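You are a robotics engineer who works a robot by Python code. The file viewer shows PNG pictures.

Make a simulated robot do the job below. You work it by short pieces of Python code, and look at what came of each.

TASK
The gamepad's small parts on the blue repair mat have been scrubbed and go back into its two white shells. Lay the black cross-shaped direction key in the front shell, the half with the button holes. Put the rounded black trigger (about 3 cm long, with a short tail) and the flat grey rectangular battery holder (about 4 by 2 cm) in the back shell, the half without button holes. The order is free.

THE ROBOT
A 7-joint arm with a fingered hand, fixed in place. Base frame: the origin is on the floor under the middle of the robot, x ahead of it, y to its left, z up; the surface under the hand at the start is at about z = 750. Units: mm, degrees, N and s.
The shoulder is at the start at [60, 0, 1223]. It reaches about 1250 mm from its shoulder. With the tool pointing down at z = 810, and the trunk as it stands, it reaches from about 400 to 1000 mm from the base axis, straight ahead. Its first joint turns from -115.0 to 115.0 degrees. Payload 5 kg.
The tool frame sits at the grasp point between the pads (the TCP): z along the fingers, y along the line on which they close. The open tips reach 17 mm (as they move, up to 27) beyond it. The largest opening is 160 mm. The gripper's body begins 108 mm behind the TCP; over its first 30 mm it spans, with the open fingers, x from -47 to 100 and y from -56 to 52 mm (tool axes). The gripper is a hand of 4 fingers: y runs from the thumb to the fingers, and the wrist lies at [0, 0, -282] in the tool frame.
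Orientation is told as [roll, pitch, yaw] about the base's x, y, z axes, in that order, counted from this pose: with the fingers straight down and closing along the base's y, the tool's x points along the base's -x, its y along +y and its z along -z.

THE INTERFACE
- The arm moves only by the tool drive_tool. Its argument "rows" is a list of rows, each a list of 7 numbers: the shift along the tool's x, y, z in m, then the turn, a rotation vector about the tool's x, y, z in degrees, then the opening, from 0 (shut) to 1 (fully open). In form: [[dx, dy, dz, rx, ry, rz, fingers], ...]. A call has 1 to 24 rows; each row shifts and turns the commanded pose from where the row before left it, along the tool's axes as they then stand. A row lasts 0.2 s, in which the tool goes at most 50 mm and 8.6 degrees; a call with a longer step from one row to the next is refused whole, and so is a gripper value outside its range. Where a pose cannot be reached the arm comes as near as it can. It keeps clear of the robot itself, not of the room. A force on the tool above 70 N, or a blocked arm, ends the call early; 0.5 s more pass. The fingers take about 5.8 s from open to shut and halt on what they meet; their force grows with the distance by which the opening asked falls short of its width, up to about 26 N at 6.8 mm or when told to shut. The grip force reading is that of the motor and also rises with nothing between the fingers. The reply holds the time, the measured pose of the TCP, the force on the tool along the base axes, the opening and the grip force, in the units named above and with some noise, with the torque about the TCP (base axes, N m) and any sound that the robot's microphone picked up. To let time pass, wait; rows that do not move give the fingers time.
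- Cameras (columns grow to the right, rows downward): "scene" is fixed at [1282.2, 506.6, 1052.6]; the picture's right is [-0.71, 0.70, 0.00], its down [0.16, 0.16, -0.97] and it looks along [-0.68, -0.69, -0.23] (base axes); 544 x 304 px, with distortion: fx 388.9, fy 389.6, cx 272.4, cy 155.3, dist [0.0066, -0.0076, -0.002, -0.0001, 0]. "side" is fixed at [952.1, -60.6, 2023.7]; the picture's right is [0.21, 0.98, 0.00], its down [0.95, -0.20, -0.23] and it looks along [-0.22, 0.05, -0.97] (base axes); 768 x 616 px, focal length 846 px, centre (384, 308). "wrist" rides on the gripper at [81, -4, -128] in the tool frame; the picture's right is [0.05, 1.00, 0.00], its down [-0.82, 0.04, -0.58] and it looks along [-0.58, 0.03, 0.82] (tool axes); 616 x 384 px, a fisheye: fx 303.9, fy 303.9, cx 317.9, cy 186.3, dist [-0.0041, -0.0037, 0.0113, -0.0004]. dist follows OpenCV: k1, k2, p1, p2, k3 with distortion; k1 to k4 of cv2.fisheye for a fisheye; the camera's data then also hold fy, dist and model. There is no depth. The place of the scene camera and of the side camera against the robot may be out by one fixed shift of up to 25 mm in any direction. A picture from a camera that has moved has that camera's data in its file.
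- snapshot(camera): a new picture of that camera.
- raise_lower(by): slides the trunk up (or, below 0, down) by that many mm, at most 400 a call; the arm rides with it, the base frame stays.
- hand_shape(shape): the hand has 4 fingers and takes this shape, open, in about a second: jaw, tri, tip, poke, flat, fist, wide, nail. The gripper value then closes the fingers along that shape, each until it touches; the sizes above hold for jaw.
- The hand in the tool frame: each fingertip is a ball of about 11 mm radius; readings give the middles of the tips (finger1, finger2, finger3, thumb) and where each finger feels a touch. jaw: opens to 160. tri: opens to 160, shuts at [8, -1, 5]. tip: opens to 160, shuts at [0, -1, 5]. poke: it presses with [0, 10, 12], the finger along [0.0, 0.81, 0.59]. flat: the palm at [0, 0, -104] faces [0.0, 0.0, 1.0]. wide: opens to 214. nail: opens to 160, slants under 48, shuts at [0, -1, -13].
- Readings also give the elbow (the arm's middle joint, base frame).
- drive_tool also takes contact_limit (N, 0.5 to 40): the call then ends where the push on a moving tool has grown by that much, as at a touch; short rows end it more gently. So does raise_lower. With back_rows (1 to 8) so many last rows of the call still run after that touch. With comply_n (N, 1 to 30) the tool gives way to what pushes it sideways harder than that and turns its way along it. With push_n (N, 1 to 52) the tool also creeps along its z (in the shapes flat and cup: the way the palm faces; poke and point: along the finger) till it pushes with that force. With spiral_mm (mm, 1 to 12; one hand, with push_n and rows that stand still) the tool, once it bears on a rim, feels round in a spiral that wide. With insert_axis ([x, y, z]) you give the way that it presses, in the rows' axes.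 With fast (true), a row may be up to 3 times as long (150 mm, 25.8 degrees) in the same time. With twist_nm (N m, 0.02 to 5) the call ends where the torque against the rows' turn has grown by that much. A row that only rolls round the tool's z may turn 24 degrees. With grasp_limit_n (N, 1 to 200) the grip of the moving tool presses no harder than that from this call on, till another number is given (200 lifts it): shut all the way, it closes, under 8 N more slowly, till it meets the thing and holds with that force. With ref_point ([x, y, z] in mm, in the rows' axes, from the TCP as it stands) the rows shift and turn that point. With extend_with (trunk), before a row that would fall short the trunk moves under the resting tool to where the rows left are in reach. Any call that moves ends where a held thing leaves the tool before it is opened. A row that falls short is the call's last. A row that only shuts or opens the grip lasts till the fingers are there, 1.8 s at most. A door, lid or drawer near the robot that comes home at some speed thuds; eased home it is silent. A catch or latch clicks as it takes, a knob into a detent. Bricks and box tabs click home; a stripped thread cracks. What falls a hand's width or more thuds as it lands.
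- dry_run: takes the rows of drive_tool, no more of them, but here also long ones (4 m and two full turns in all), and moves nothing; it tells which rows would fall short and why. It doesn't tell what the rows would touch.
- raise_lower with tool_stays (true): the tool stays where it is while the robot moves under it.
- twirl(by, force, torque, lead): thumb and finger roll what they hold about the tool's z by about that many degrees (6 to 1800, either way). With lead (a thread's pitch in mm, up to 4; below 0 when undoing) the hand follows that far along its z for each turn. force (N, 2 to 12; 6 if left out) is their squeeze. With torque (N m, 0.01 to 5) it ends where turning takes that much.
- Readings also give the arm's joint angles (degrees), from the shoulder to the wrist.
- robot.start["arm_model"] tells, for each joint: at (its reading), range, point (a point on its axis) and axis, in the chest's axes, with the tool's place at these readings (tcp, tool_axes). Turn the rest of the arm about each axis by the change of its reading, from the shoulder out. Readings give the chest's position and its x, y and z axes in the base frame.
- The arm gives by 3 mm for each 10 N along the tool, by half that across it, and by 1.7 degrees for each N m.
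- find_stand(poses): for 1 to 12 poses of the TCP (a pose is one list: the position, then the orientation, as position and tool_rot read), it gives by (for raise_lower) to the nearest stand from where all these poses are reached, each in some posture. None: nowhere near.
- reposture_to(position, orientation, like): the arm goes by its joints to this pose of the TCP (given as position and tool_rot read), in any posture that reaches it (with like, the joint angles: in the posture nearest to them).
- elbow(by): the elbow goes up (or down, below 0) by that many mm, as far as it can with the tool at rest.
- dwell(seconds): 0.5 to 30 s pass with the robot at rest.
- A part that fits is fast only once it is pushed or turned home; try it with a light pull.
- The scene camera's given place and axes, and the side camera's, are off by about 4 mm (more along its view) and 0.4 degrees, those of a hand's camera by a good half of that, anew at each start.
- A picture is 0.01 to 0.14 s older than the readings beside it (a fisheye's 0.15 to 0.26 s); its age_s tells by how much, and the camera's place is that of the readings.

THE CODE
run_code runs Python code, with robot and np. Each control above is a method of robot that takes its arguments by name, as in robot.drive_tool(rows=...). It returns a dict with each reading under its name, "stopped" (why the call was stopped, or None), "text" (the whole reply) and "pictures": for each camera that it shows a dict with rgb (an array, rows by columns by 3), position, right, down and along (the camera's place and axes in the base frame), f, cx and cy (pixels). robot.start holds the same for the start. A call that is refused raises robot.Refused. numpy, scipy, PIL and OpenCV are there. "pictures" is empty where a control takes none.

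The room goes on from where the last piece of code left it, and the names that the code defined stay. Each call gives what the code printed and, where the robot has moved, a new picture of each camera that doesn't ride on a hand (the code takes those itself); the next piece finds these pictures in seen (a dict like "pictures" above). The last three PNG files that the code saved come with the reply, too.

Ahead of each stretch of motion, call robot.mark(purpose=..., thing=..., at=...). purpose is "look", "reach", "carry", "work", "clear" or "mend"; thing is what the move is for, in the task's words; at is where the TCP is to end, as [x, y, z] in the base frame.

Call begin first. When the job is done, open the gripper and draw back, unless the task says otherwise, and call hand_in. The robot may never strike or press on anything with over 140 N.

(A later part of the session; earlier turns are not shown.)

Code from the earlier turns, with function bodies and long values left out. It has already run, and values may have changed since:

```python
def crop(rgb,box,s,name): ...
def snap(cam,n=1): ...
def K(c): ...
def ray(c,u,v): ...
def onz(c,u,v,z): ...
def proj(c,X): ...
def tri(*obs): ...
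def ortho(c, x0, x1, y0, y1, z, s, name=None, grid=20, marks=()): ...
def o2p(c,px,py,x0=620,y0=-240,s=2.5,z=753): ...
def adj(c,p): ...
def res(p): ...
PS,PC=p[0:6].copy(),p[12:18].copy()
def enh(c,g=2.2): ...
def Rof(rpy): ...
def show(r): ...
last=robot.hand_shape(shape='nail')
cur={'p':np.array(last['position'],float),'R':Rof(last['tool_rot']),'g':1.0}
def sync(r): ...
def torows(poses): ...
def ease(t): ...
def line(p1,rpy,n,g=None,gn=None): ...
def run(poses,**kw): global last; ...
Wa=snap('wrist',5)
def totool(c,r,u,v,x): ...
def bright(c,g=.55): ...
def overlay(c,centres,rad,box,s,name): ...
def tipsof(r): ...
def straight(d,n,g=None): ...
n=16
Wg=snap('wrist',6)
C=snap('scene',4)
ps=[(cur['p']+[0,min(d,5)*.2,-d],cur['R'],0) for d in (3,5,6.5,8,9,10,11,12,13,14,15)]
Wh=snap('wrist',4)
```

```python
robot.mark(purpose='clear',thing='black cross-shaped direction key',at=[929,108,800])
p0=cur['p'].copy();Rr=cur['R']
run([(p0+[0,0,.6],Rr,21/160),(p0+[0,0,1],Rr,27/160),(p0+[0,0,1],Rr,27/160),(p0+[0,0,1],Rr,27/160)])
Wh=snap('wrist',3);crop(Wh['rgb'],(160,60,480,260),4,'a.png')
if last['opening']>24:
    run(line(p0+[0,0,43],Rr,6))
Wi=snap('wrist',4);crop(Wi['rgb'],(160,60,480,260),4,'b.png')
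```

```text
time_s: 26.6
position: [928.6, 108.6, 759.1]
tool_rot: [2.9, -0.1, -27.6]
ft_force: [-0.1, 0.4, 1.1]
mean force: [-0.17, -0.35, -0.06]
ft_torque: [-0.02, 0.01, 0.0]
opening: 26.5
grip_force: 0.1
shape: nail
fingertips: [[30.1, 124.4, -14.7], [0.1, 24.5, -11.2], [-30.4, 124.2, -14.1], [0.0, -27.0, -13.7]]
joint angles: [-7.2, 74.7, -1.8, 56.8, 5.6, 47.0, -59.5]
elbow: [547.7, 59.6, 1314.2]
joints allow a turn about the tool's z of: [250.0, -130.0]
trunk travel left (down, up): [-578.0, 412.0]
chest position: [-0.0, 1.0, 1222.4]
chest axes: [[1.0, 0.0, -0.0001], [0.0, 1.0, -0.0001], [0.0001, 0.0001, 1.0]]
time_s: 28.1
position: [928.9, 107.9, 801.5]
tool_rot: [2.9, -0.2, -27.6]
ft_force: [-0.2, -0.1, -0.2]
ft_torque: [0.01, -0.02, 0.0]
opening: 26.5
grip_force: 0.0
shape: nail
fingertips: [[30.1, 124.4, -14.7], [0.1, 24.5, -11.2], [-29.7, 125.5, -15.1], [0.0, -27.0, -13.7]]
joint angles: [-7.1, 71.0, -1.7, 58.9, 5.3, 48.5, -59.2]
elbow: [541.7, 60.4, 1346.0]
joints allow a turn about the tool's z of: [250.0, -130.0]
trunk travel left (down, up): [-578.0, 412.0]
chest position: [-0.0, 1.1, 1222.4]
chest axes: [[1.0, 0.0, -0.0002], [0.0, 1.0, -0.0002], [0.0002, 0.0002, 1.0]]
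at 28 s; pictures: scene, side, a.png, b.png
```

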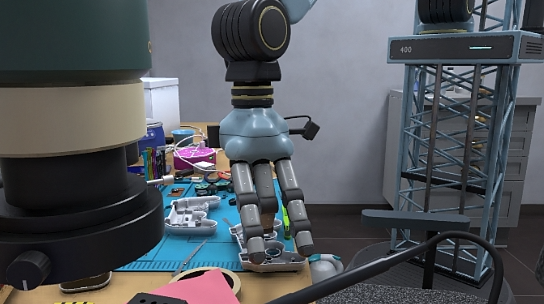

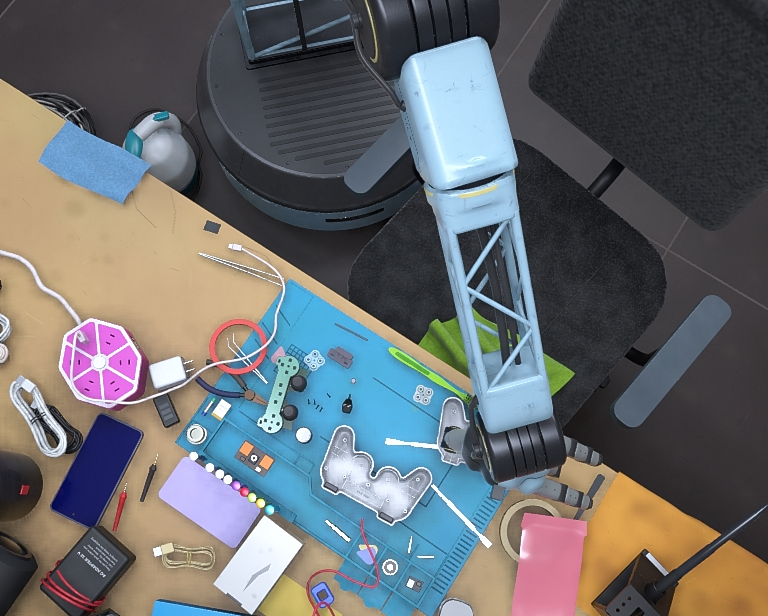

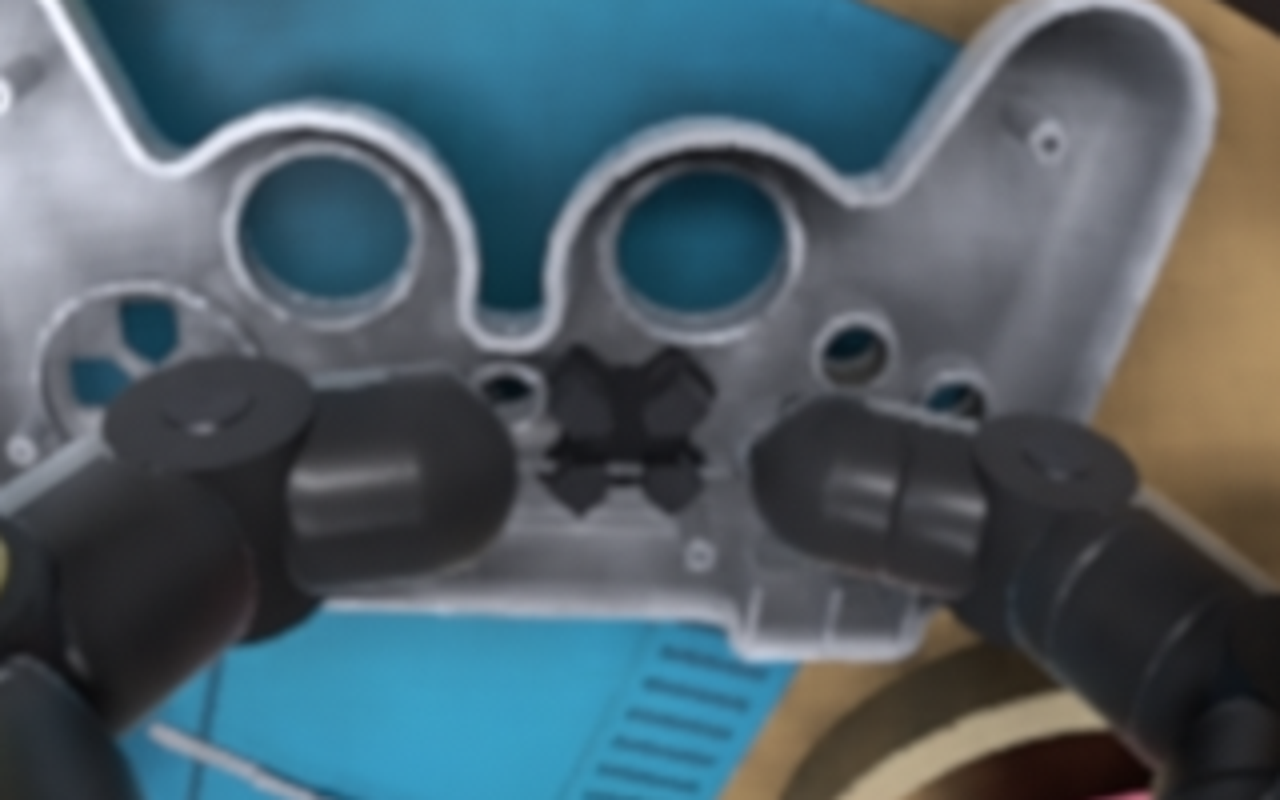

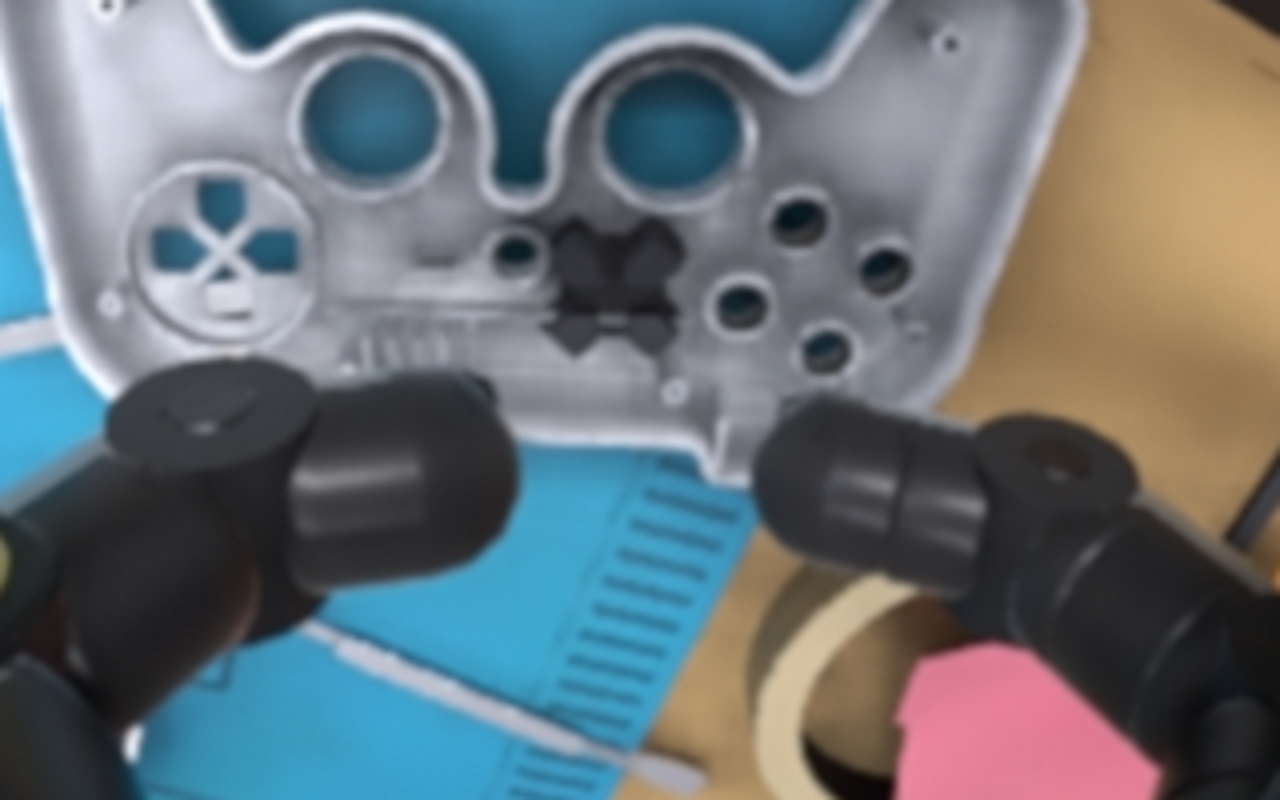

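```python
ortho(bright(Wa),700,790,-130,-40,756.5,10,'a.png',10)
S=adj(snap('side',4),PS)
ortho(S,700,840,-150,-30,757,7,'b.png',10)
```

```text
at 28 s; pictures: a.png, b.png
```

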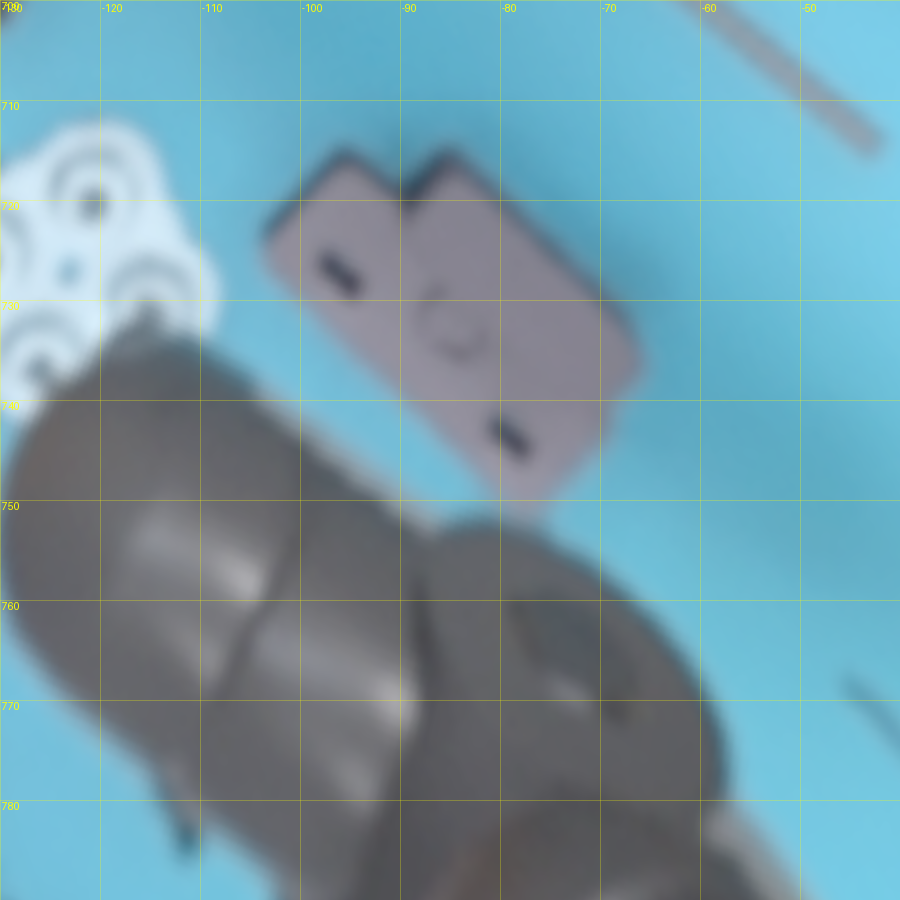

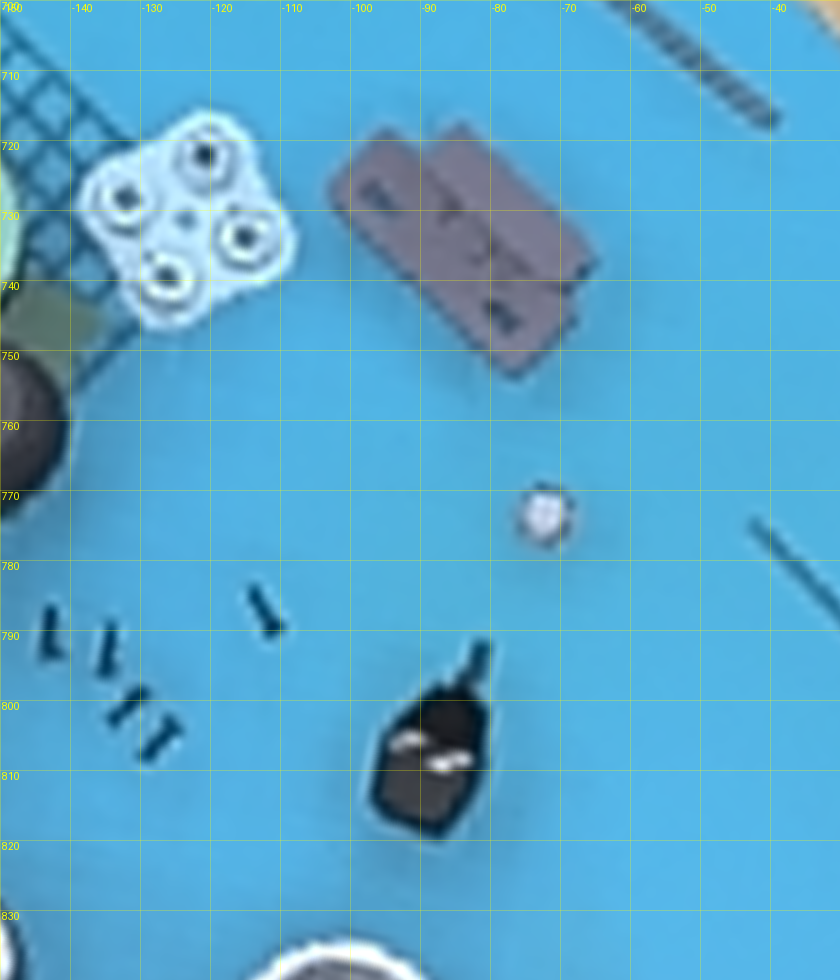

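```python
sync(last)
robot.mark(purpose='reach',thing='flat grey rectangular battery holder',at=[735.5,-86.2,753])
def arc(p1,rpy,n,h,g=None,gn=None):
    ps=line(p1,rpy,n,g,gn)
    return [(q+[0,0,h*np.sin(np.pi*(i+1)/n)],Q,gg) for i,(q,Q,gg) in enumerate(ps)]
run(arc([735.5,-86.2,768],[2.2,0,-44.7],15,25,g=41/160,gn=6))
Wj=snap('wrist',5);rj=last
crop(bright(Wj,.7)['rgb'],(160,80,480,260),4,'a.png')
ortho(bright(Wj),690,790,-140,-40,756.5,9,'b.png',10)
```

```text
time_s: 31.5
position: [733.6, -83.3, 767.0]
tool_rot: [2.4, 0.0, -44.6]
ft_force: [0.7, 0.2, -0.8]
ft_torque: [-0.01, -0.02, -0.02]
opening: 38.5
grip_force: 0.1
shape: nail
fingertips: [[30.1, 124.4, -14.7], [-0.2, 31.5, -12.0], [-29.7, 125.5, -15.1], [0.4, -33.2, -13.9]]
joint angles: [6.3, 57.8, -2.3, 98.2, 10.1, 22.9, -62.0]
elbow: [499.9, -50.0, 1449.7]
joints allow a turn about the tool's z of: [280.0, -170.0]
trunk travel left (down, up): [-578.0, 412.0]
chest position: [0.3, 0.0, 1222.0]
chest axes: [[1.0, 0.0, -0.0002], [0.0, 1.0, -0.0001], [0.0002, 0.0001, 1.0]]
at 31 s; pictures: scene, side, a.png, b.png
```

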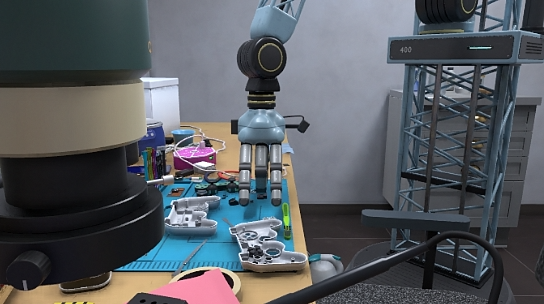

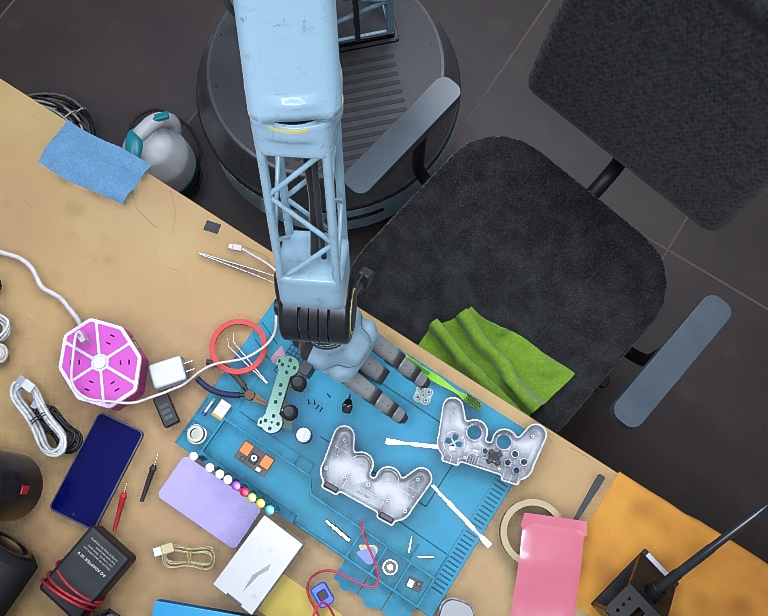

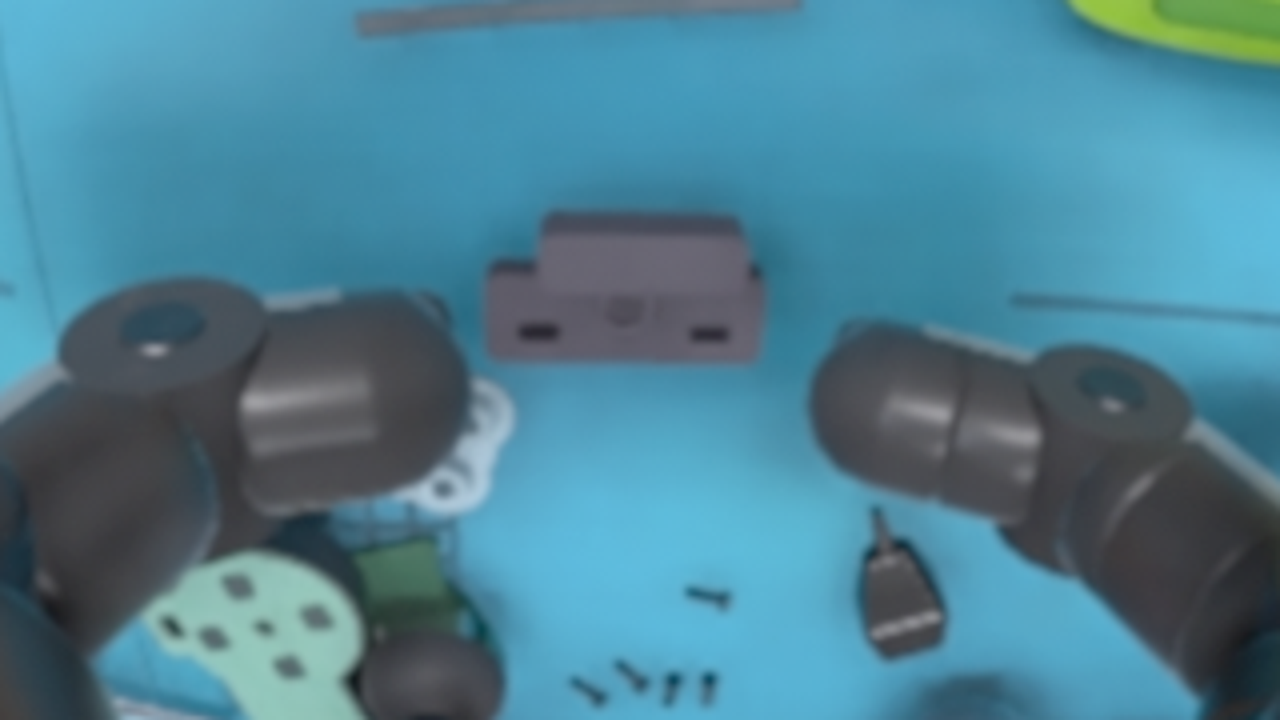

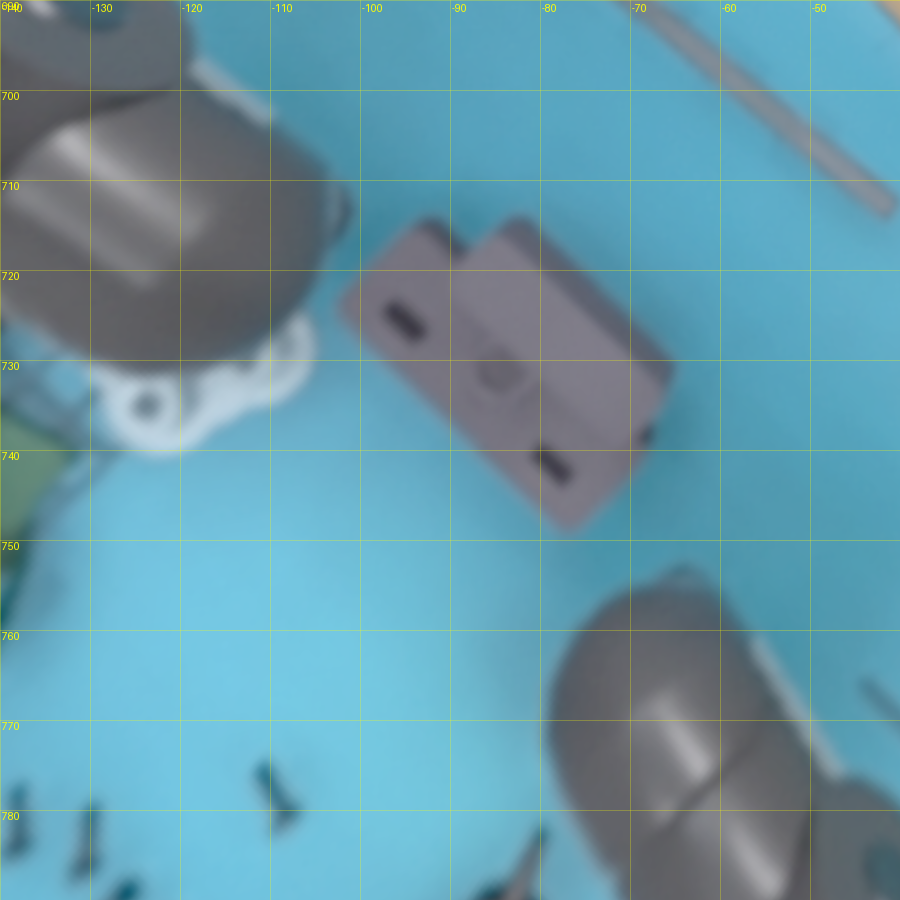

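```python
sync(last)
ps=[(cur['p']+np.array([.4,-2.4,0])*min(1,d/7)+[0,0,-d],cur['R'],cur['g']) for d in (4,8,11,12.5,14,15,16,17,18,19)]
run(ps,contact_limit=3)
Wk=snap('wrist',4)
crop(bright(Wk,.7)['rgb'],(160,80,480,260),4,'a.png')
```

```text
time_s: 33.3
position: [734.8, -87.8, 752.8]
tool_rot: [2.4, 0.0, -44.6]
ft_force: [-0.5, -0.1, 0.4]
ft_torque: [-0.03, 0.05, 0.03]
opening: 39.8
grip_force: 0.1
shape: nail
fingertips: [[30.1, 124.4, -14.7], [-0.2, 31.5, -12.0], [-29.7, 125.5, -15.1], [0.4, -33.2, -13.9]]
touch: [-, -, -, [-0.2, -33.6, -0.5]]
joint angles: [6.6, 59.2, -2.1, 97.4, 9.9, 22.3, -62.0]
elbow: [506.9, -54.7, 1441.7]
joints allow a turn about the tool's z of: [280.0, -170.0]
trunk travel left (down, up): [-577.0, 413.0]
chest position: [0.2, -0.2, 1222.0]
chest axes: [[1.0, 0.0, -0.0001], [0.0, 1.0, 0.0], [0.0001, 0.0, 1.0]]
stopped in row 7: the force on the tool changed by as much as was asked; the commanded pose now lies on the row's line, as far along as the tool got
at 33 s; pictures: scene, side, a.png
```

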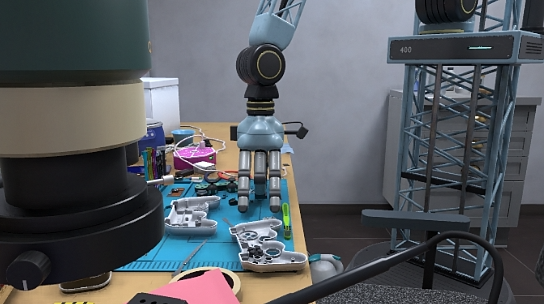

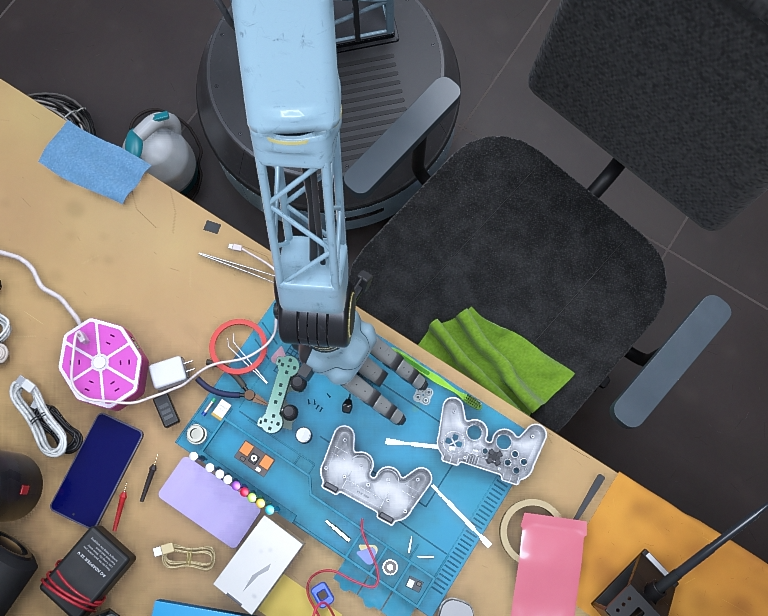

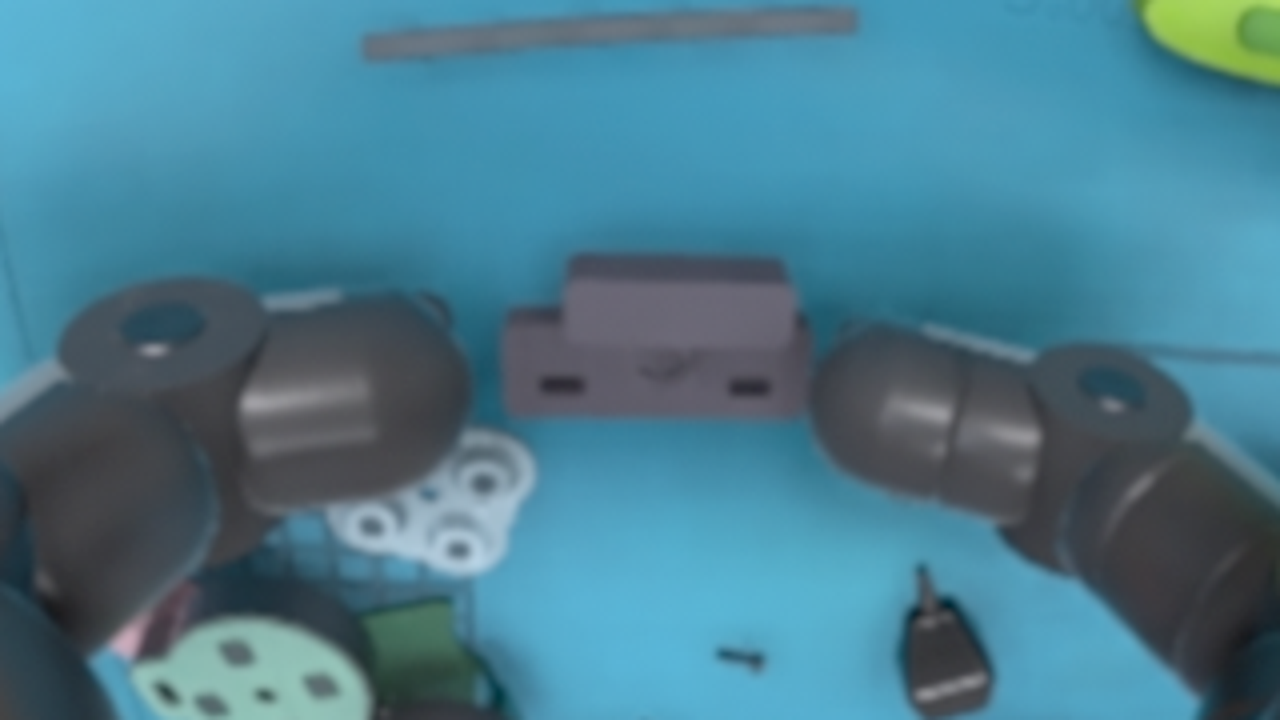

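```python
run(straight([0,0,0],3,g=0),push_n=3,grasp_limit_n=5)
Wl=snap('wrist',4)
crop(bright(Wl,.7)['rgb'],(160,80,480,260),4,'a.png')
```

```text
time_s: 35.1
position: [735.4, -87.7, 754.1]
tool_rot: [3.1, 0.0, -44.7]
ft_force: [2.1, 1.8, 5.0]
mean force: [0.53, 1.18, 3.75]
ft_torque: [0.37, -0.37, 0.08]
opening: 31.0
grip_force: 5.0
shape: nail
fingertips: [[30.3, 108.7, -2.6], [-0.8, 24.3, -11.8], [-29.9, 108.0, -2.4], [0.1, -29.4, -14.2]]
touch: [[30.4, 106.7, 6.5], [0.4, 19.1, -3.4], [-30.4, 107.3, 6.9], [1.3, -19.7, -2.9]]
joint angles: [7.3, 59.1, -1.4, 97.7, 10.0, 21.6, -62.5]
elbow: [508.7, -61.8, 1442.8]
joints allow a turn about the tool's z of: [280.0, -170.0]
trunk travel left (down, up): [-577.0, 413.0]
chest position: [0.0, -0.1, 1222.0]
chest axes: [[1.0, 0.0002, 0.0001], [-0.0002, 1.0, -0.0001], [-0.0001, 0.0001, 1.0]]
at 35 s; pictures: scene, side, a.png
```

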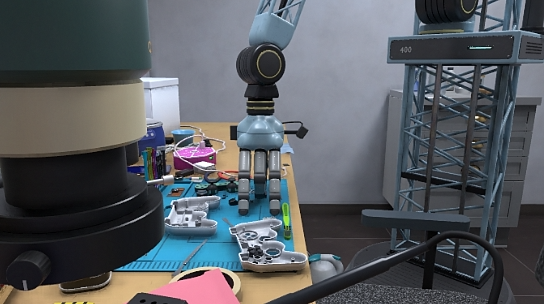

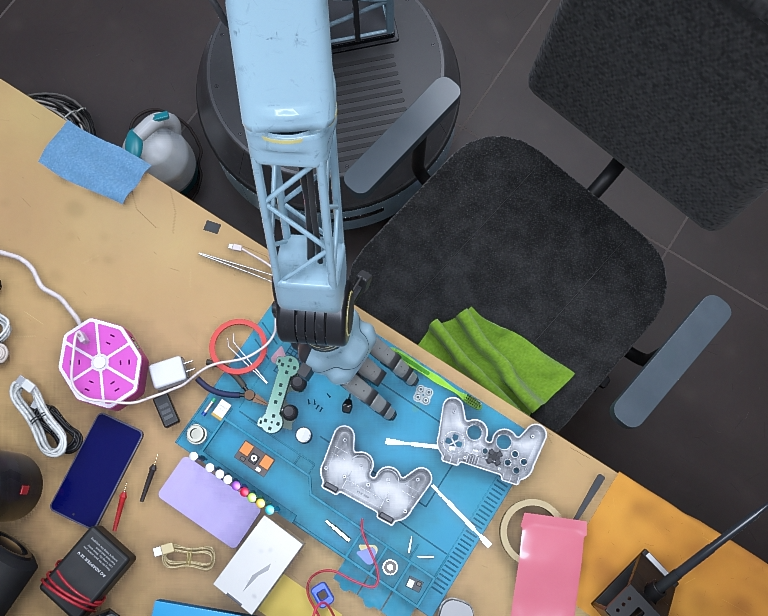

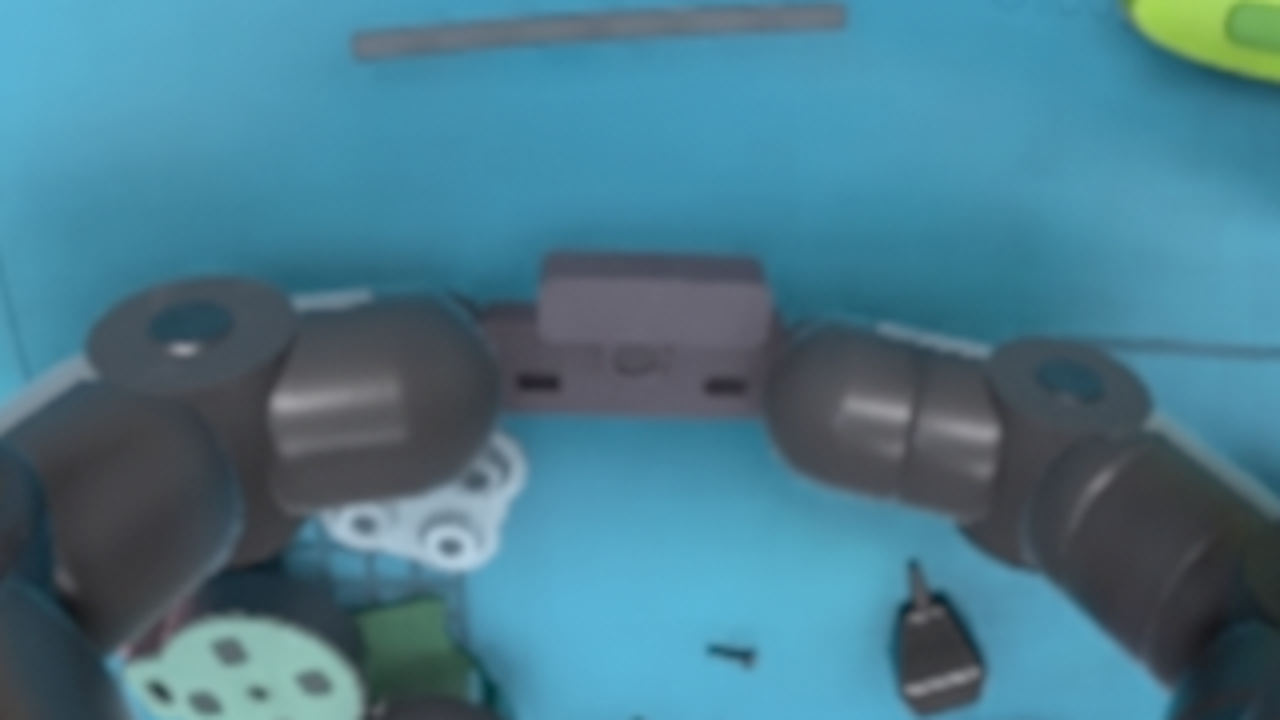

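```python
robot.mark(purpose='carry',thing='flat grey rectangular battery holder',at=[937,-89,757])
run(straight([0,0,40],5,g=0))
Wm=snap('wrist',4);rm=last
crop(bright(Wm,.7)['rgb'],(0,0,616,384),2,'a.png')
```

```text
time_s: 36.5
position: [735.3, -87.7, 792.0]
tool_rot: [2.3, 0.0, -44.7]
ft_force: [-0.5, -0.7, 0.3]
ft_torque: [0.0, -0.02, 0.0]
opening: 30.2
grip_force: 4.8
shape: nail
fingertips: [[29.9, 100.6, 1.8], [-0.1, 25.6, -10.9], [-29.6, 100.8, 1.3], [0.1, -29.4, -14.2]]
touch: [-, [-0.7, 18.7, -2.2], -, [0.1, -20.0, -2.9]]
joint angles: [6.4, 55.4, -2.3, 99.1, 9.4, 24.4, -61.5]
elbow: [492.0, -49.3, 1469.9]
joints allow a turn about the tool's z of: [280.0, -170.0]
trunk travel left (down, up): [-577.0, 413.0]
chest position: [0.1, -0.2, 1222.0]
chest axes: [[1.0, 0.0, 0.0], [0.0, 1.0, 0.0], [0.0, 0.0, 1.0]]
at 36 s; pictures: scene, side, a.png
```

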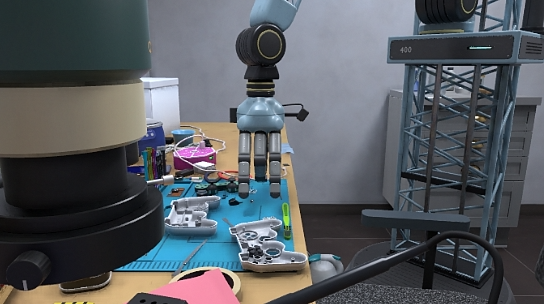

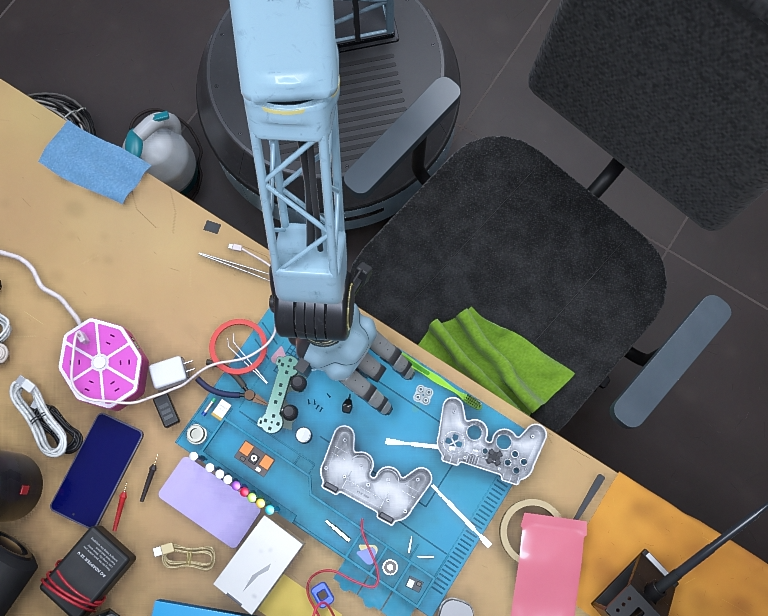

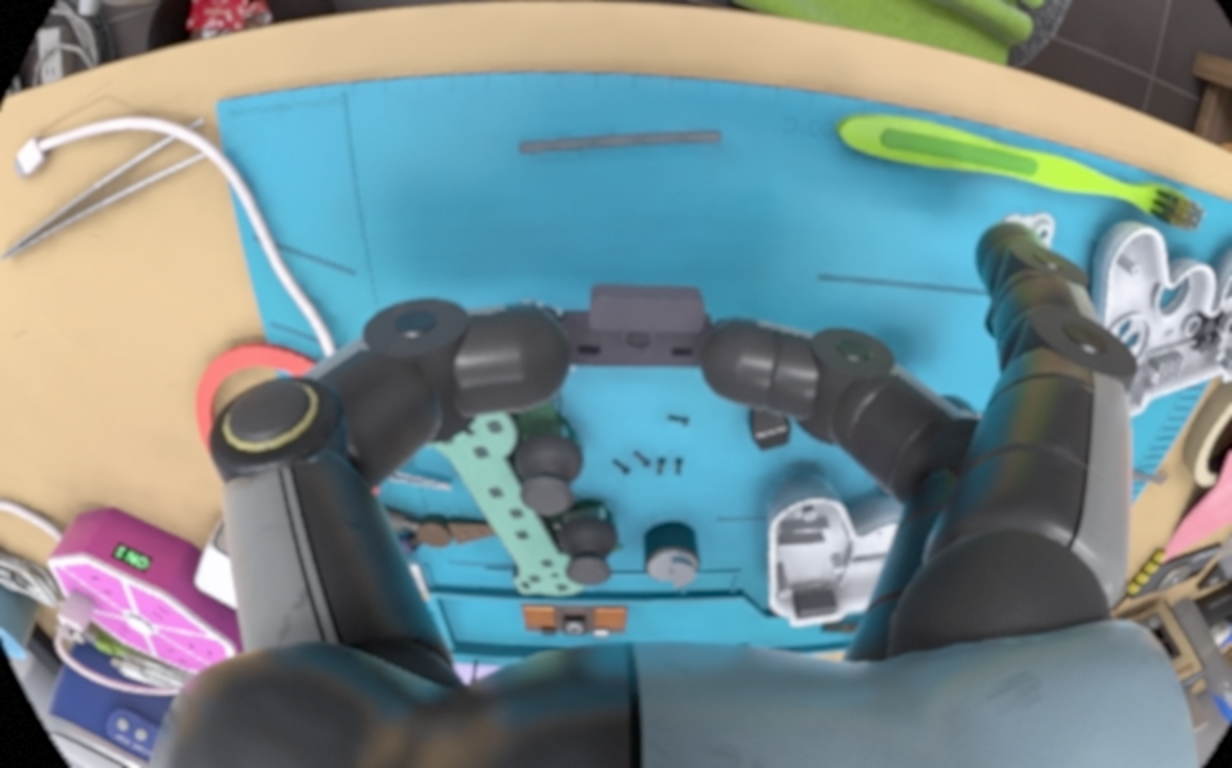

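```python
sync(last)
run(arc([936,-88,808],[4,0,-39.7],13,14,g=0))
Wn=snap('wrist',6);rn=last
crop(Wn['rgb'],(0,0,616,384),2,'a.png')
ortho(enh(Wn,1.3),825,1015,-170,40,757,5.4,'b.png',10)
ortho(enh(Wn,1.3),825,1015,-170,40,773,5.4,'c.png',10)
```

```text
time_s: 39.5
position: [935.1, -88.8, 806.8]
tool_rot: [4.1, 0.2, -40.1]
ft_force: [0.7, 0.0, 0.3]
ft_torque: [-0.04, -0.03, -0.04]
opening: 30.2
grip_force: 5.3
shape: nail
fingertips: [[29.9, 100.6, 1.8], [-0.1, 25.6, -10.9], [-29.6, 100.8, 1.3], [0.1, -29.4, -14.2]]
touch: [-, [0.3, 18.7, -1.6], -, [1.2, -20.0, -3.0]]
joint angles: [5.7, 70.6, -2.5, 58.7, 7.8, 48.8, -61.4]
elbow: [542.4, -52.4, 1346.7]
joints allow a turn about the tool's z of: [260.0, -130.0]
trunk travel left (down, up): [-577.0, 413.0]
chest position: [0.2, 0.0, 1221.8]
chest axes: [[1.0, 0.0, -0.0001], [0.0, 1.0, -0.0001], [0.0001, 0.0001, 1.0]]
at 39 s; pictures: scene, side, a.png, b.png, c.png
```

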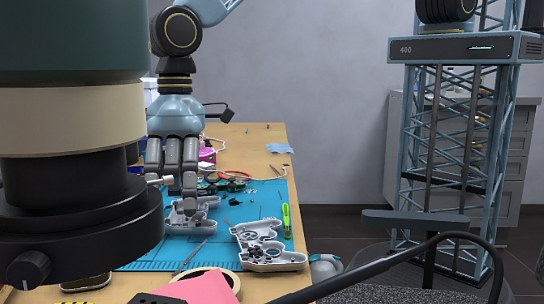

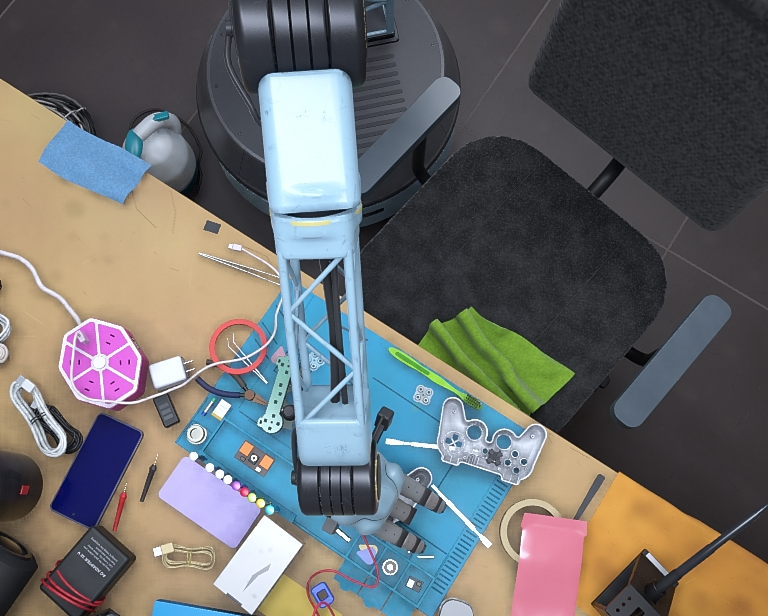

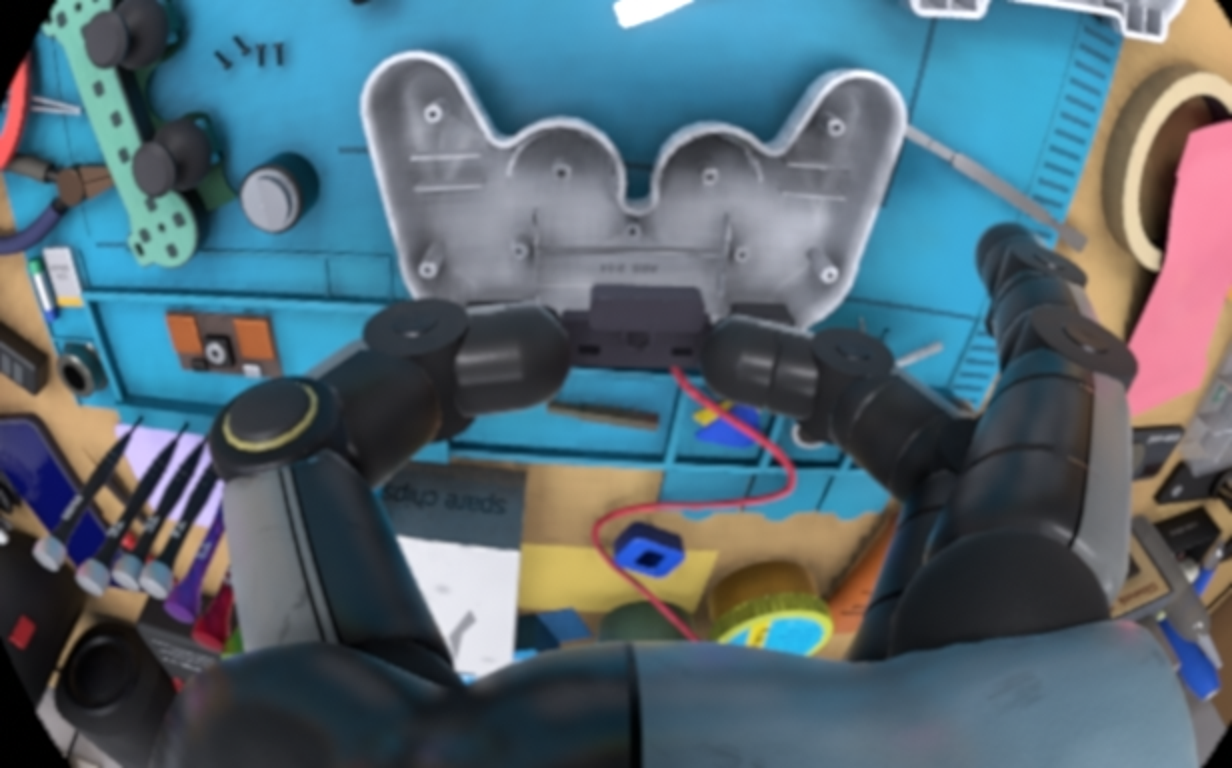

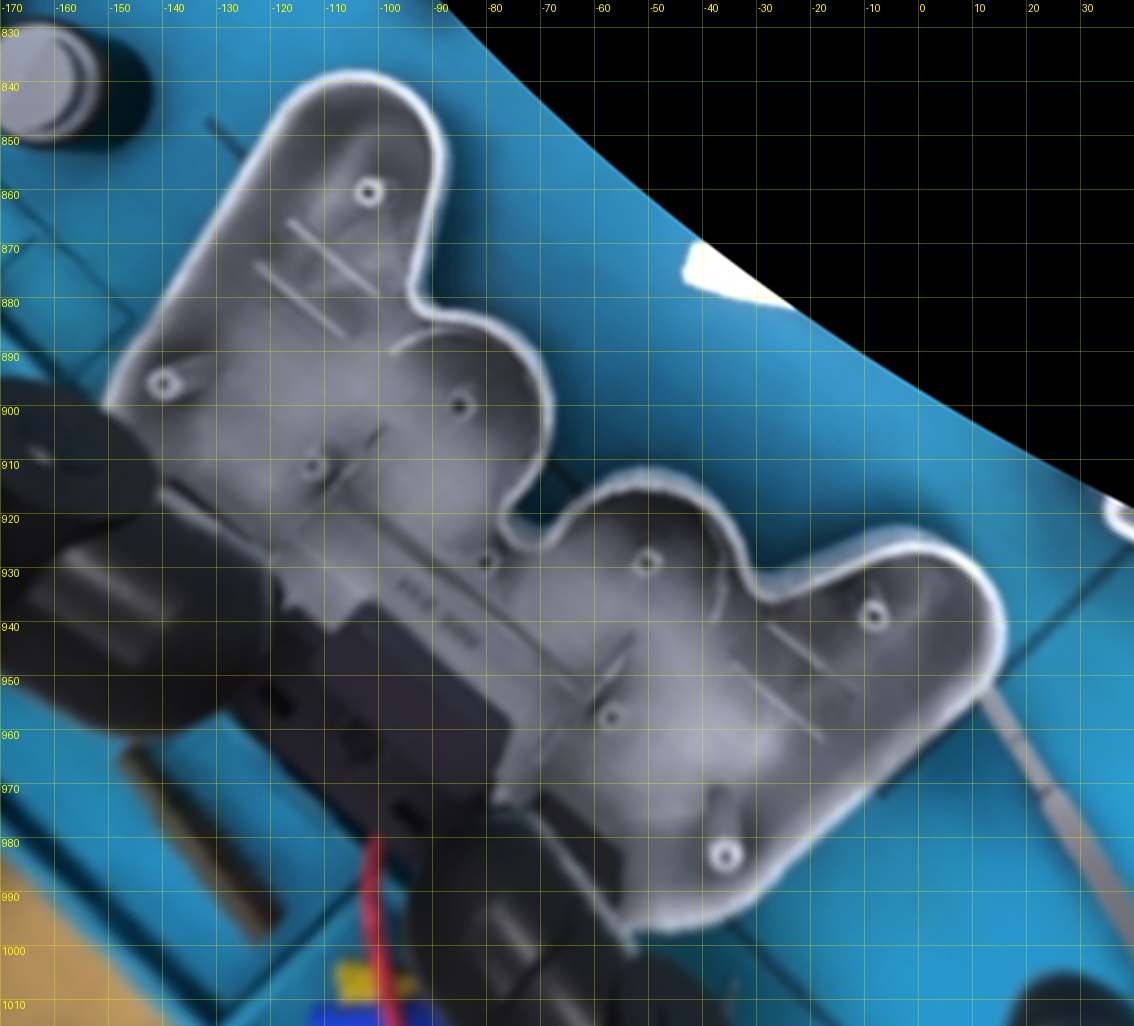

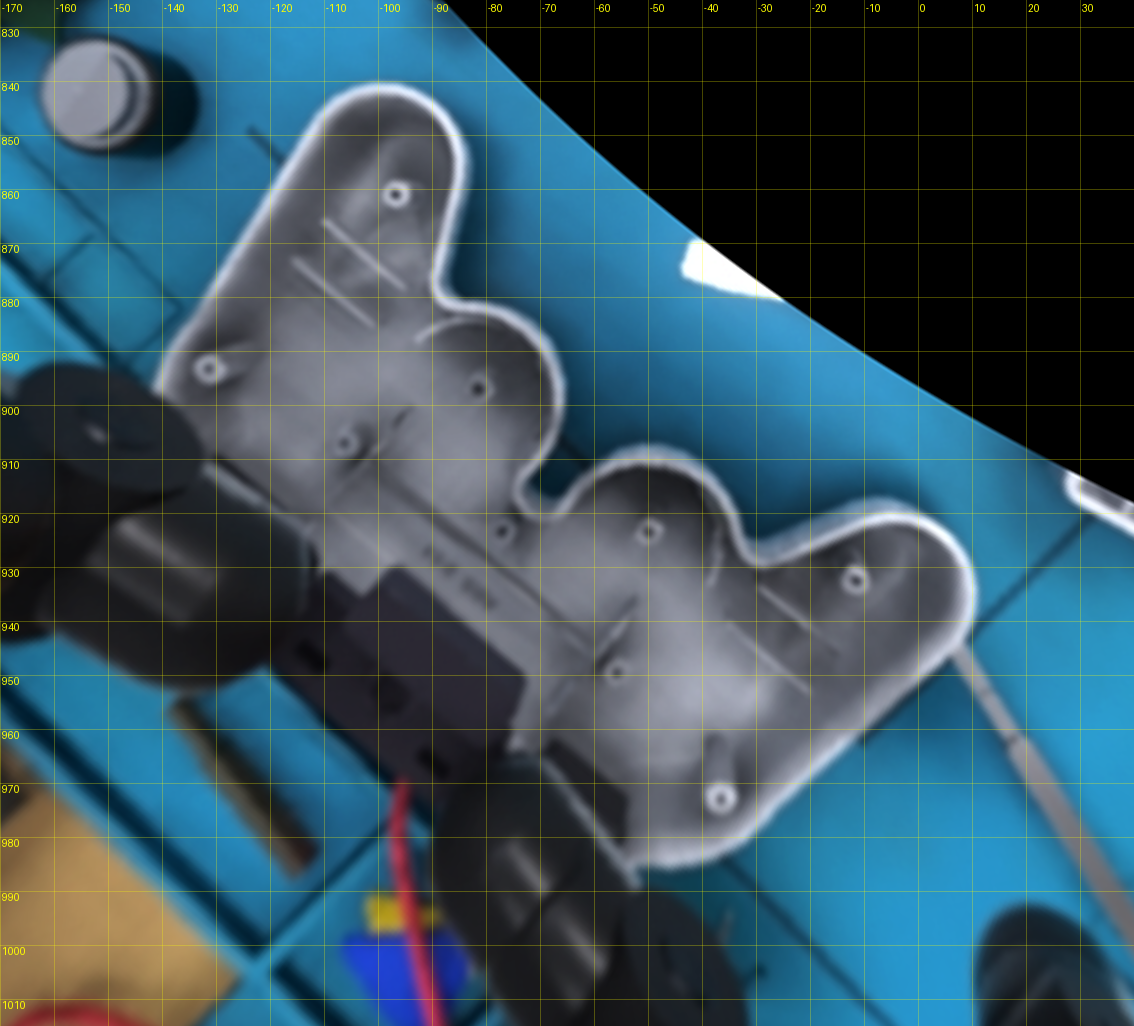

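```python
sync(last)
robot.mark(purpose='carry',thing='flat grey rectangular battery holder',at=[939.5,-84.5,757])
run(line([939.3,-84.5,777],[4.3,0,-40.2],5,g=0))
Wo=snap('wrist',5);ro=last
crop(Wo['rgb'],(130,30,510,270),3.4,'a.png')
ortho(Wo,860,1015,-170,0,773,6.5,'c.png',10,marks=[(t[0],t[1],11) for t in tipsof(last)])
```

```text
time_s: 40.7
position: [939.2, -82.7, 778.0]
tool_rot: [4.1, 0.2, -40.1]
ft_force: [0.3, -0.2, 0.3]
ft_torque: [0.02, -0.01, 0.01]
opening: 30.2
grip_force: 5.2
shape: nail
fingertips: [[29.9, 100.6, 1.8], [-0.1, 25.6, -10.9], [-29.6, 100.8, 1.3], [0.1, -29.4, -14.2]]
touch: [-, [0.4, 18.6, -2.5], -, [0.4, -20.2, -2.3]]
joint angles: [5.4, 73.6, -2.3, 56.2, 7.7, 48.2, -60.9]
elbow: [550.8, -46.2, 1322.5]
joints allow a turn about the tool's z of: [250.0, -130.0]
trunk travel left (down, up): [-577.0, 413.0]
chest position: [0.2, -0.1, 1221.8]
chest axes: [[1.0, 0.0, -0.0001], [0.0, 1.0, -0.0001], [0.0001, 0.0001, 1.0]]
at 41 s; pictures: scene, side, a.png, c.png
```

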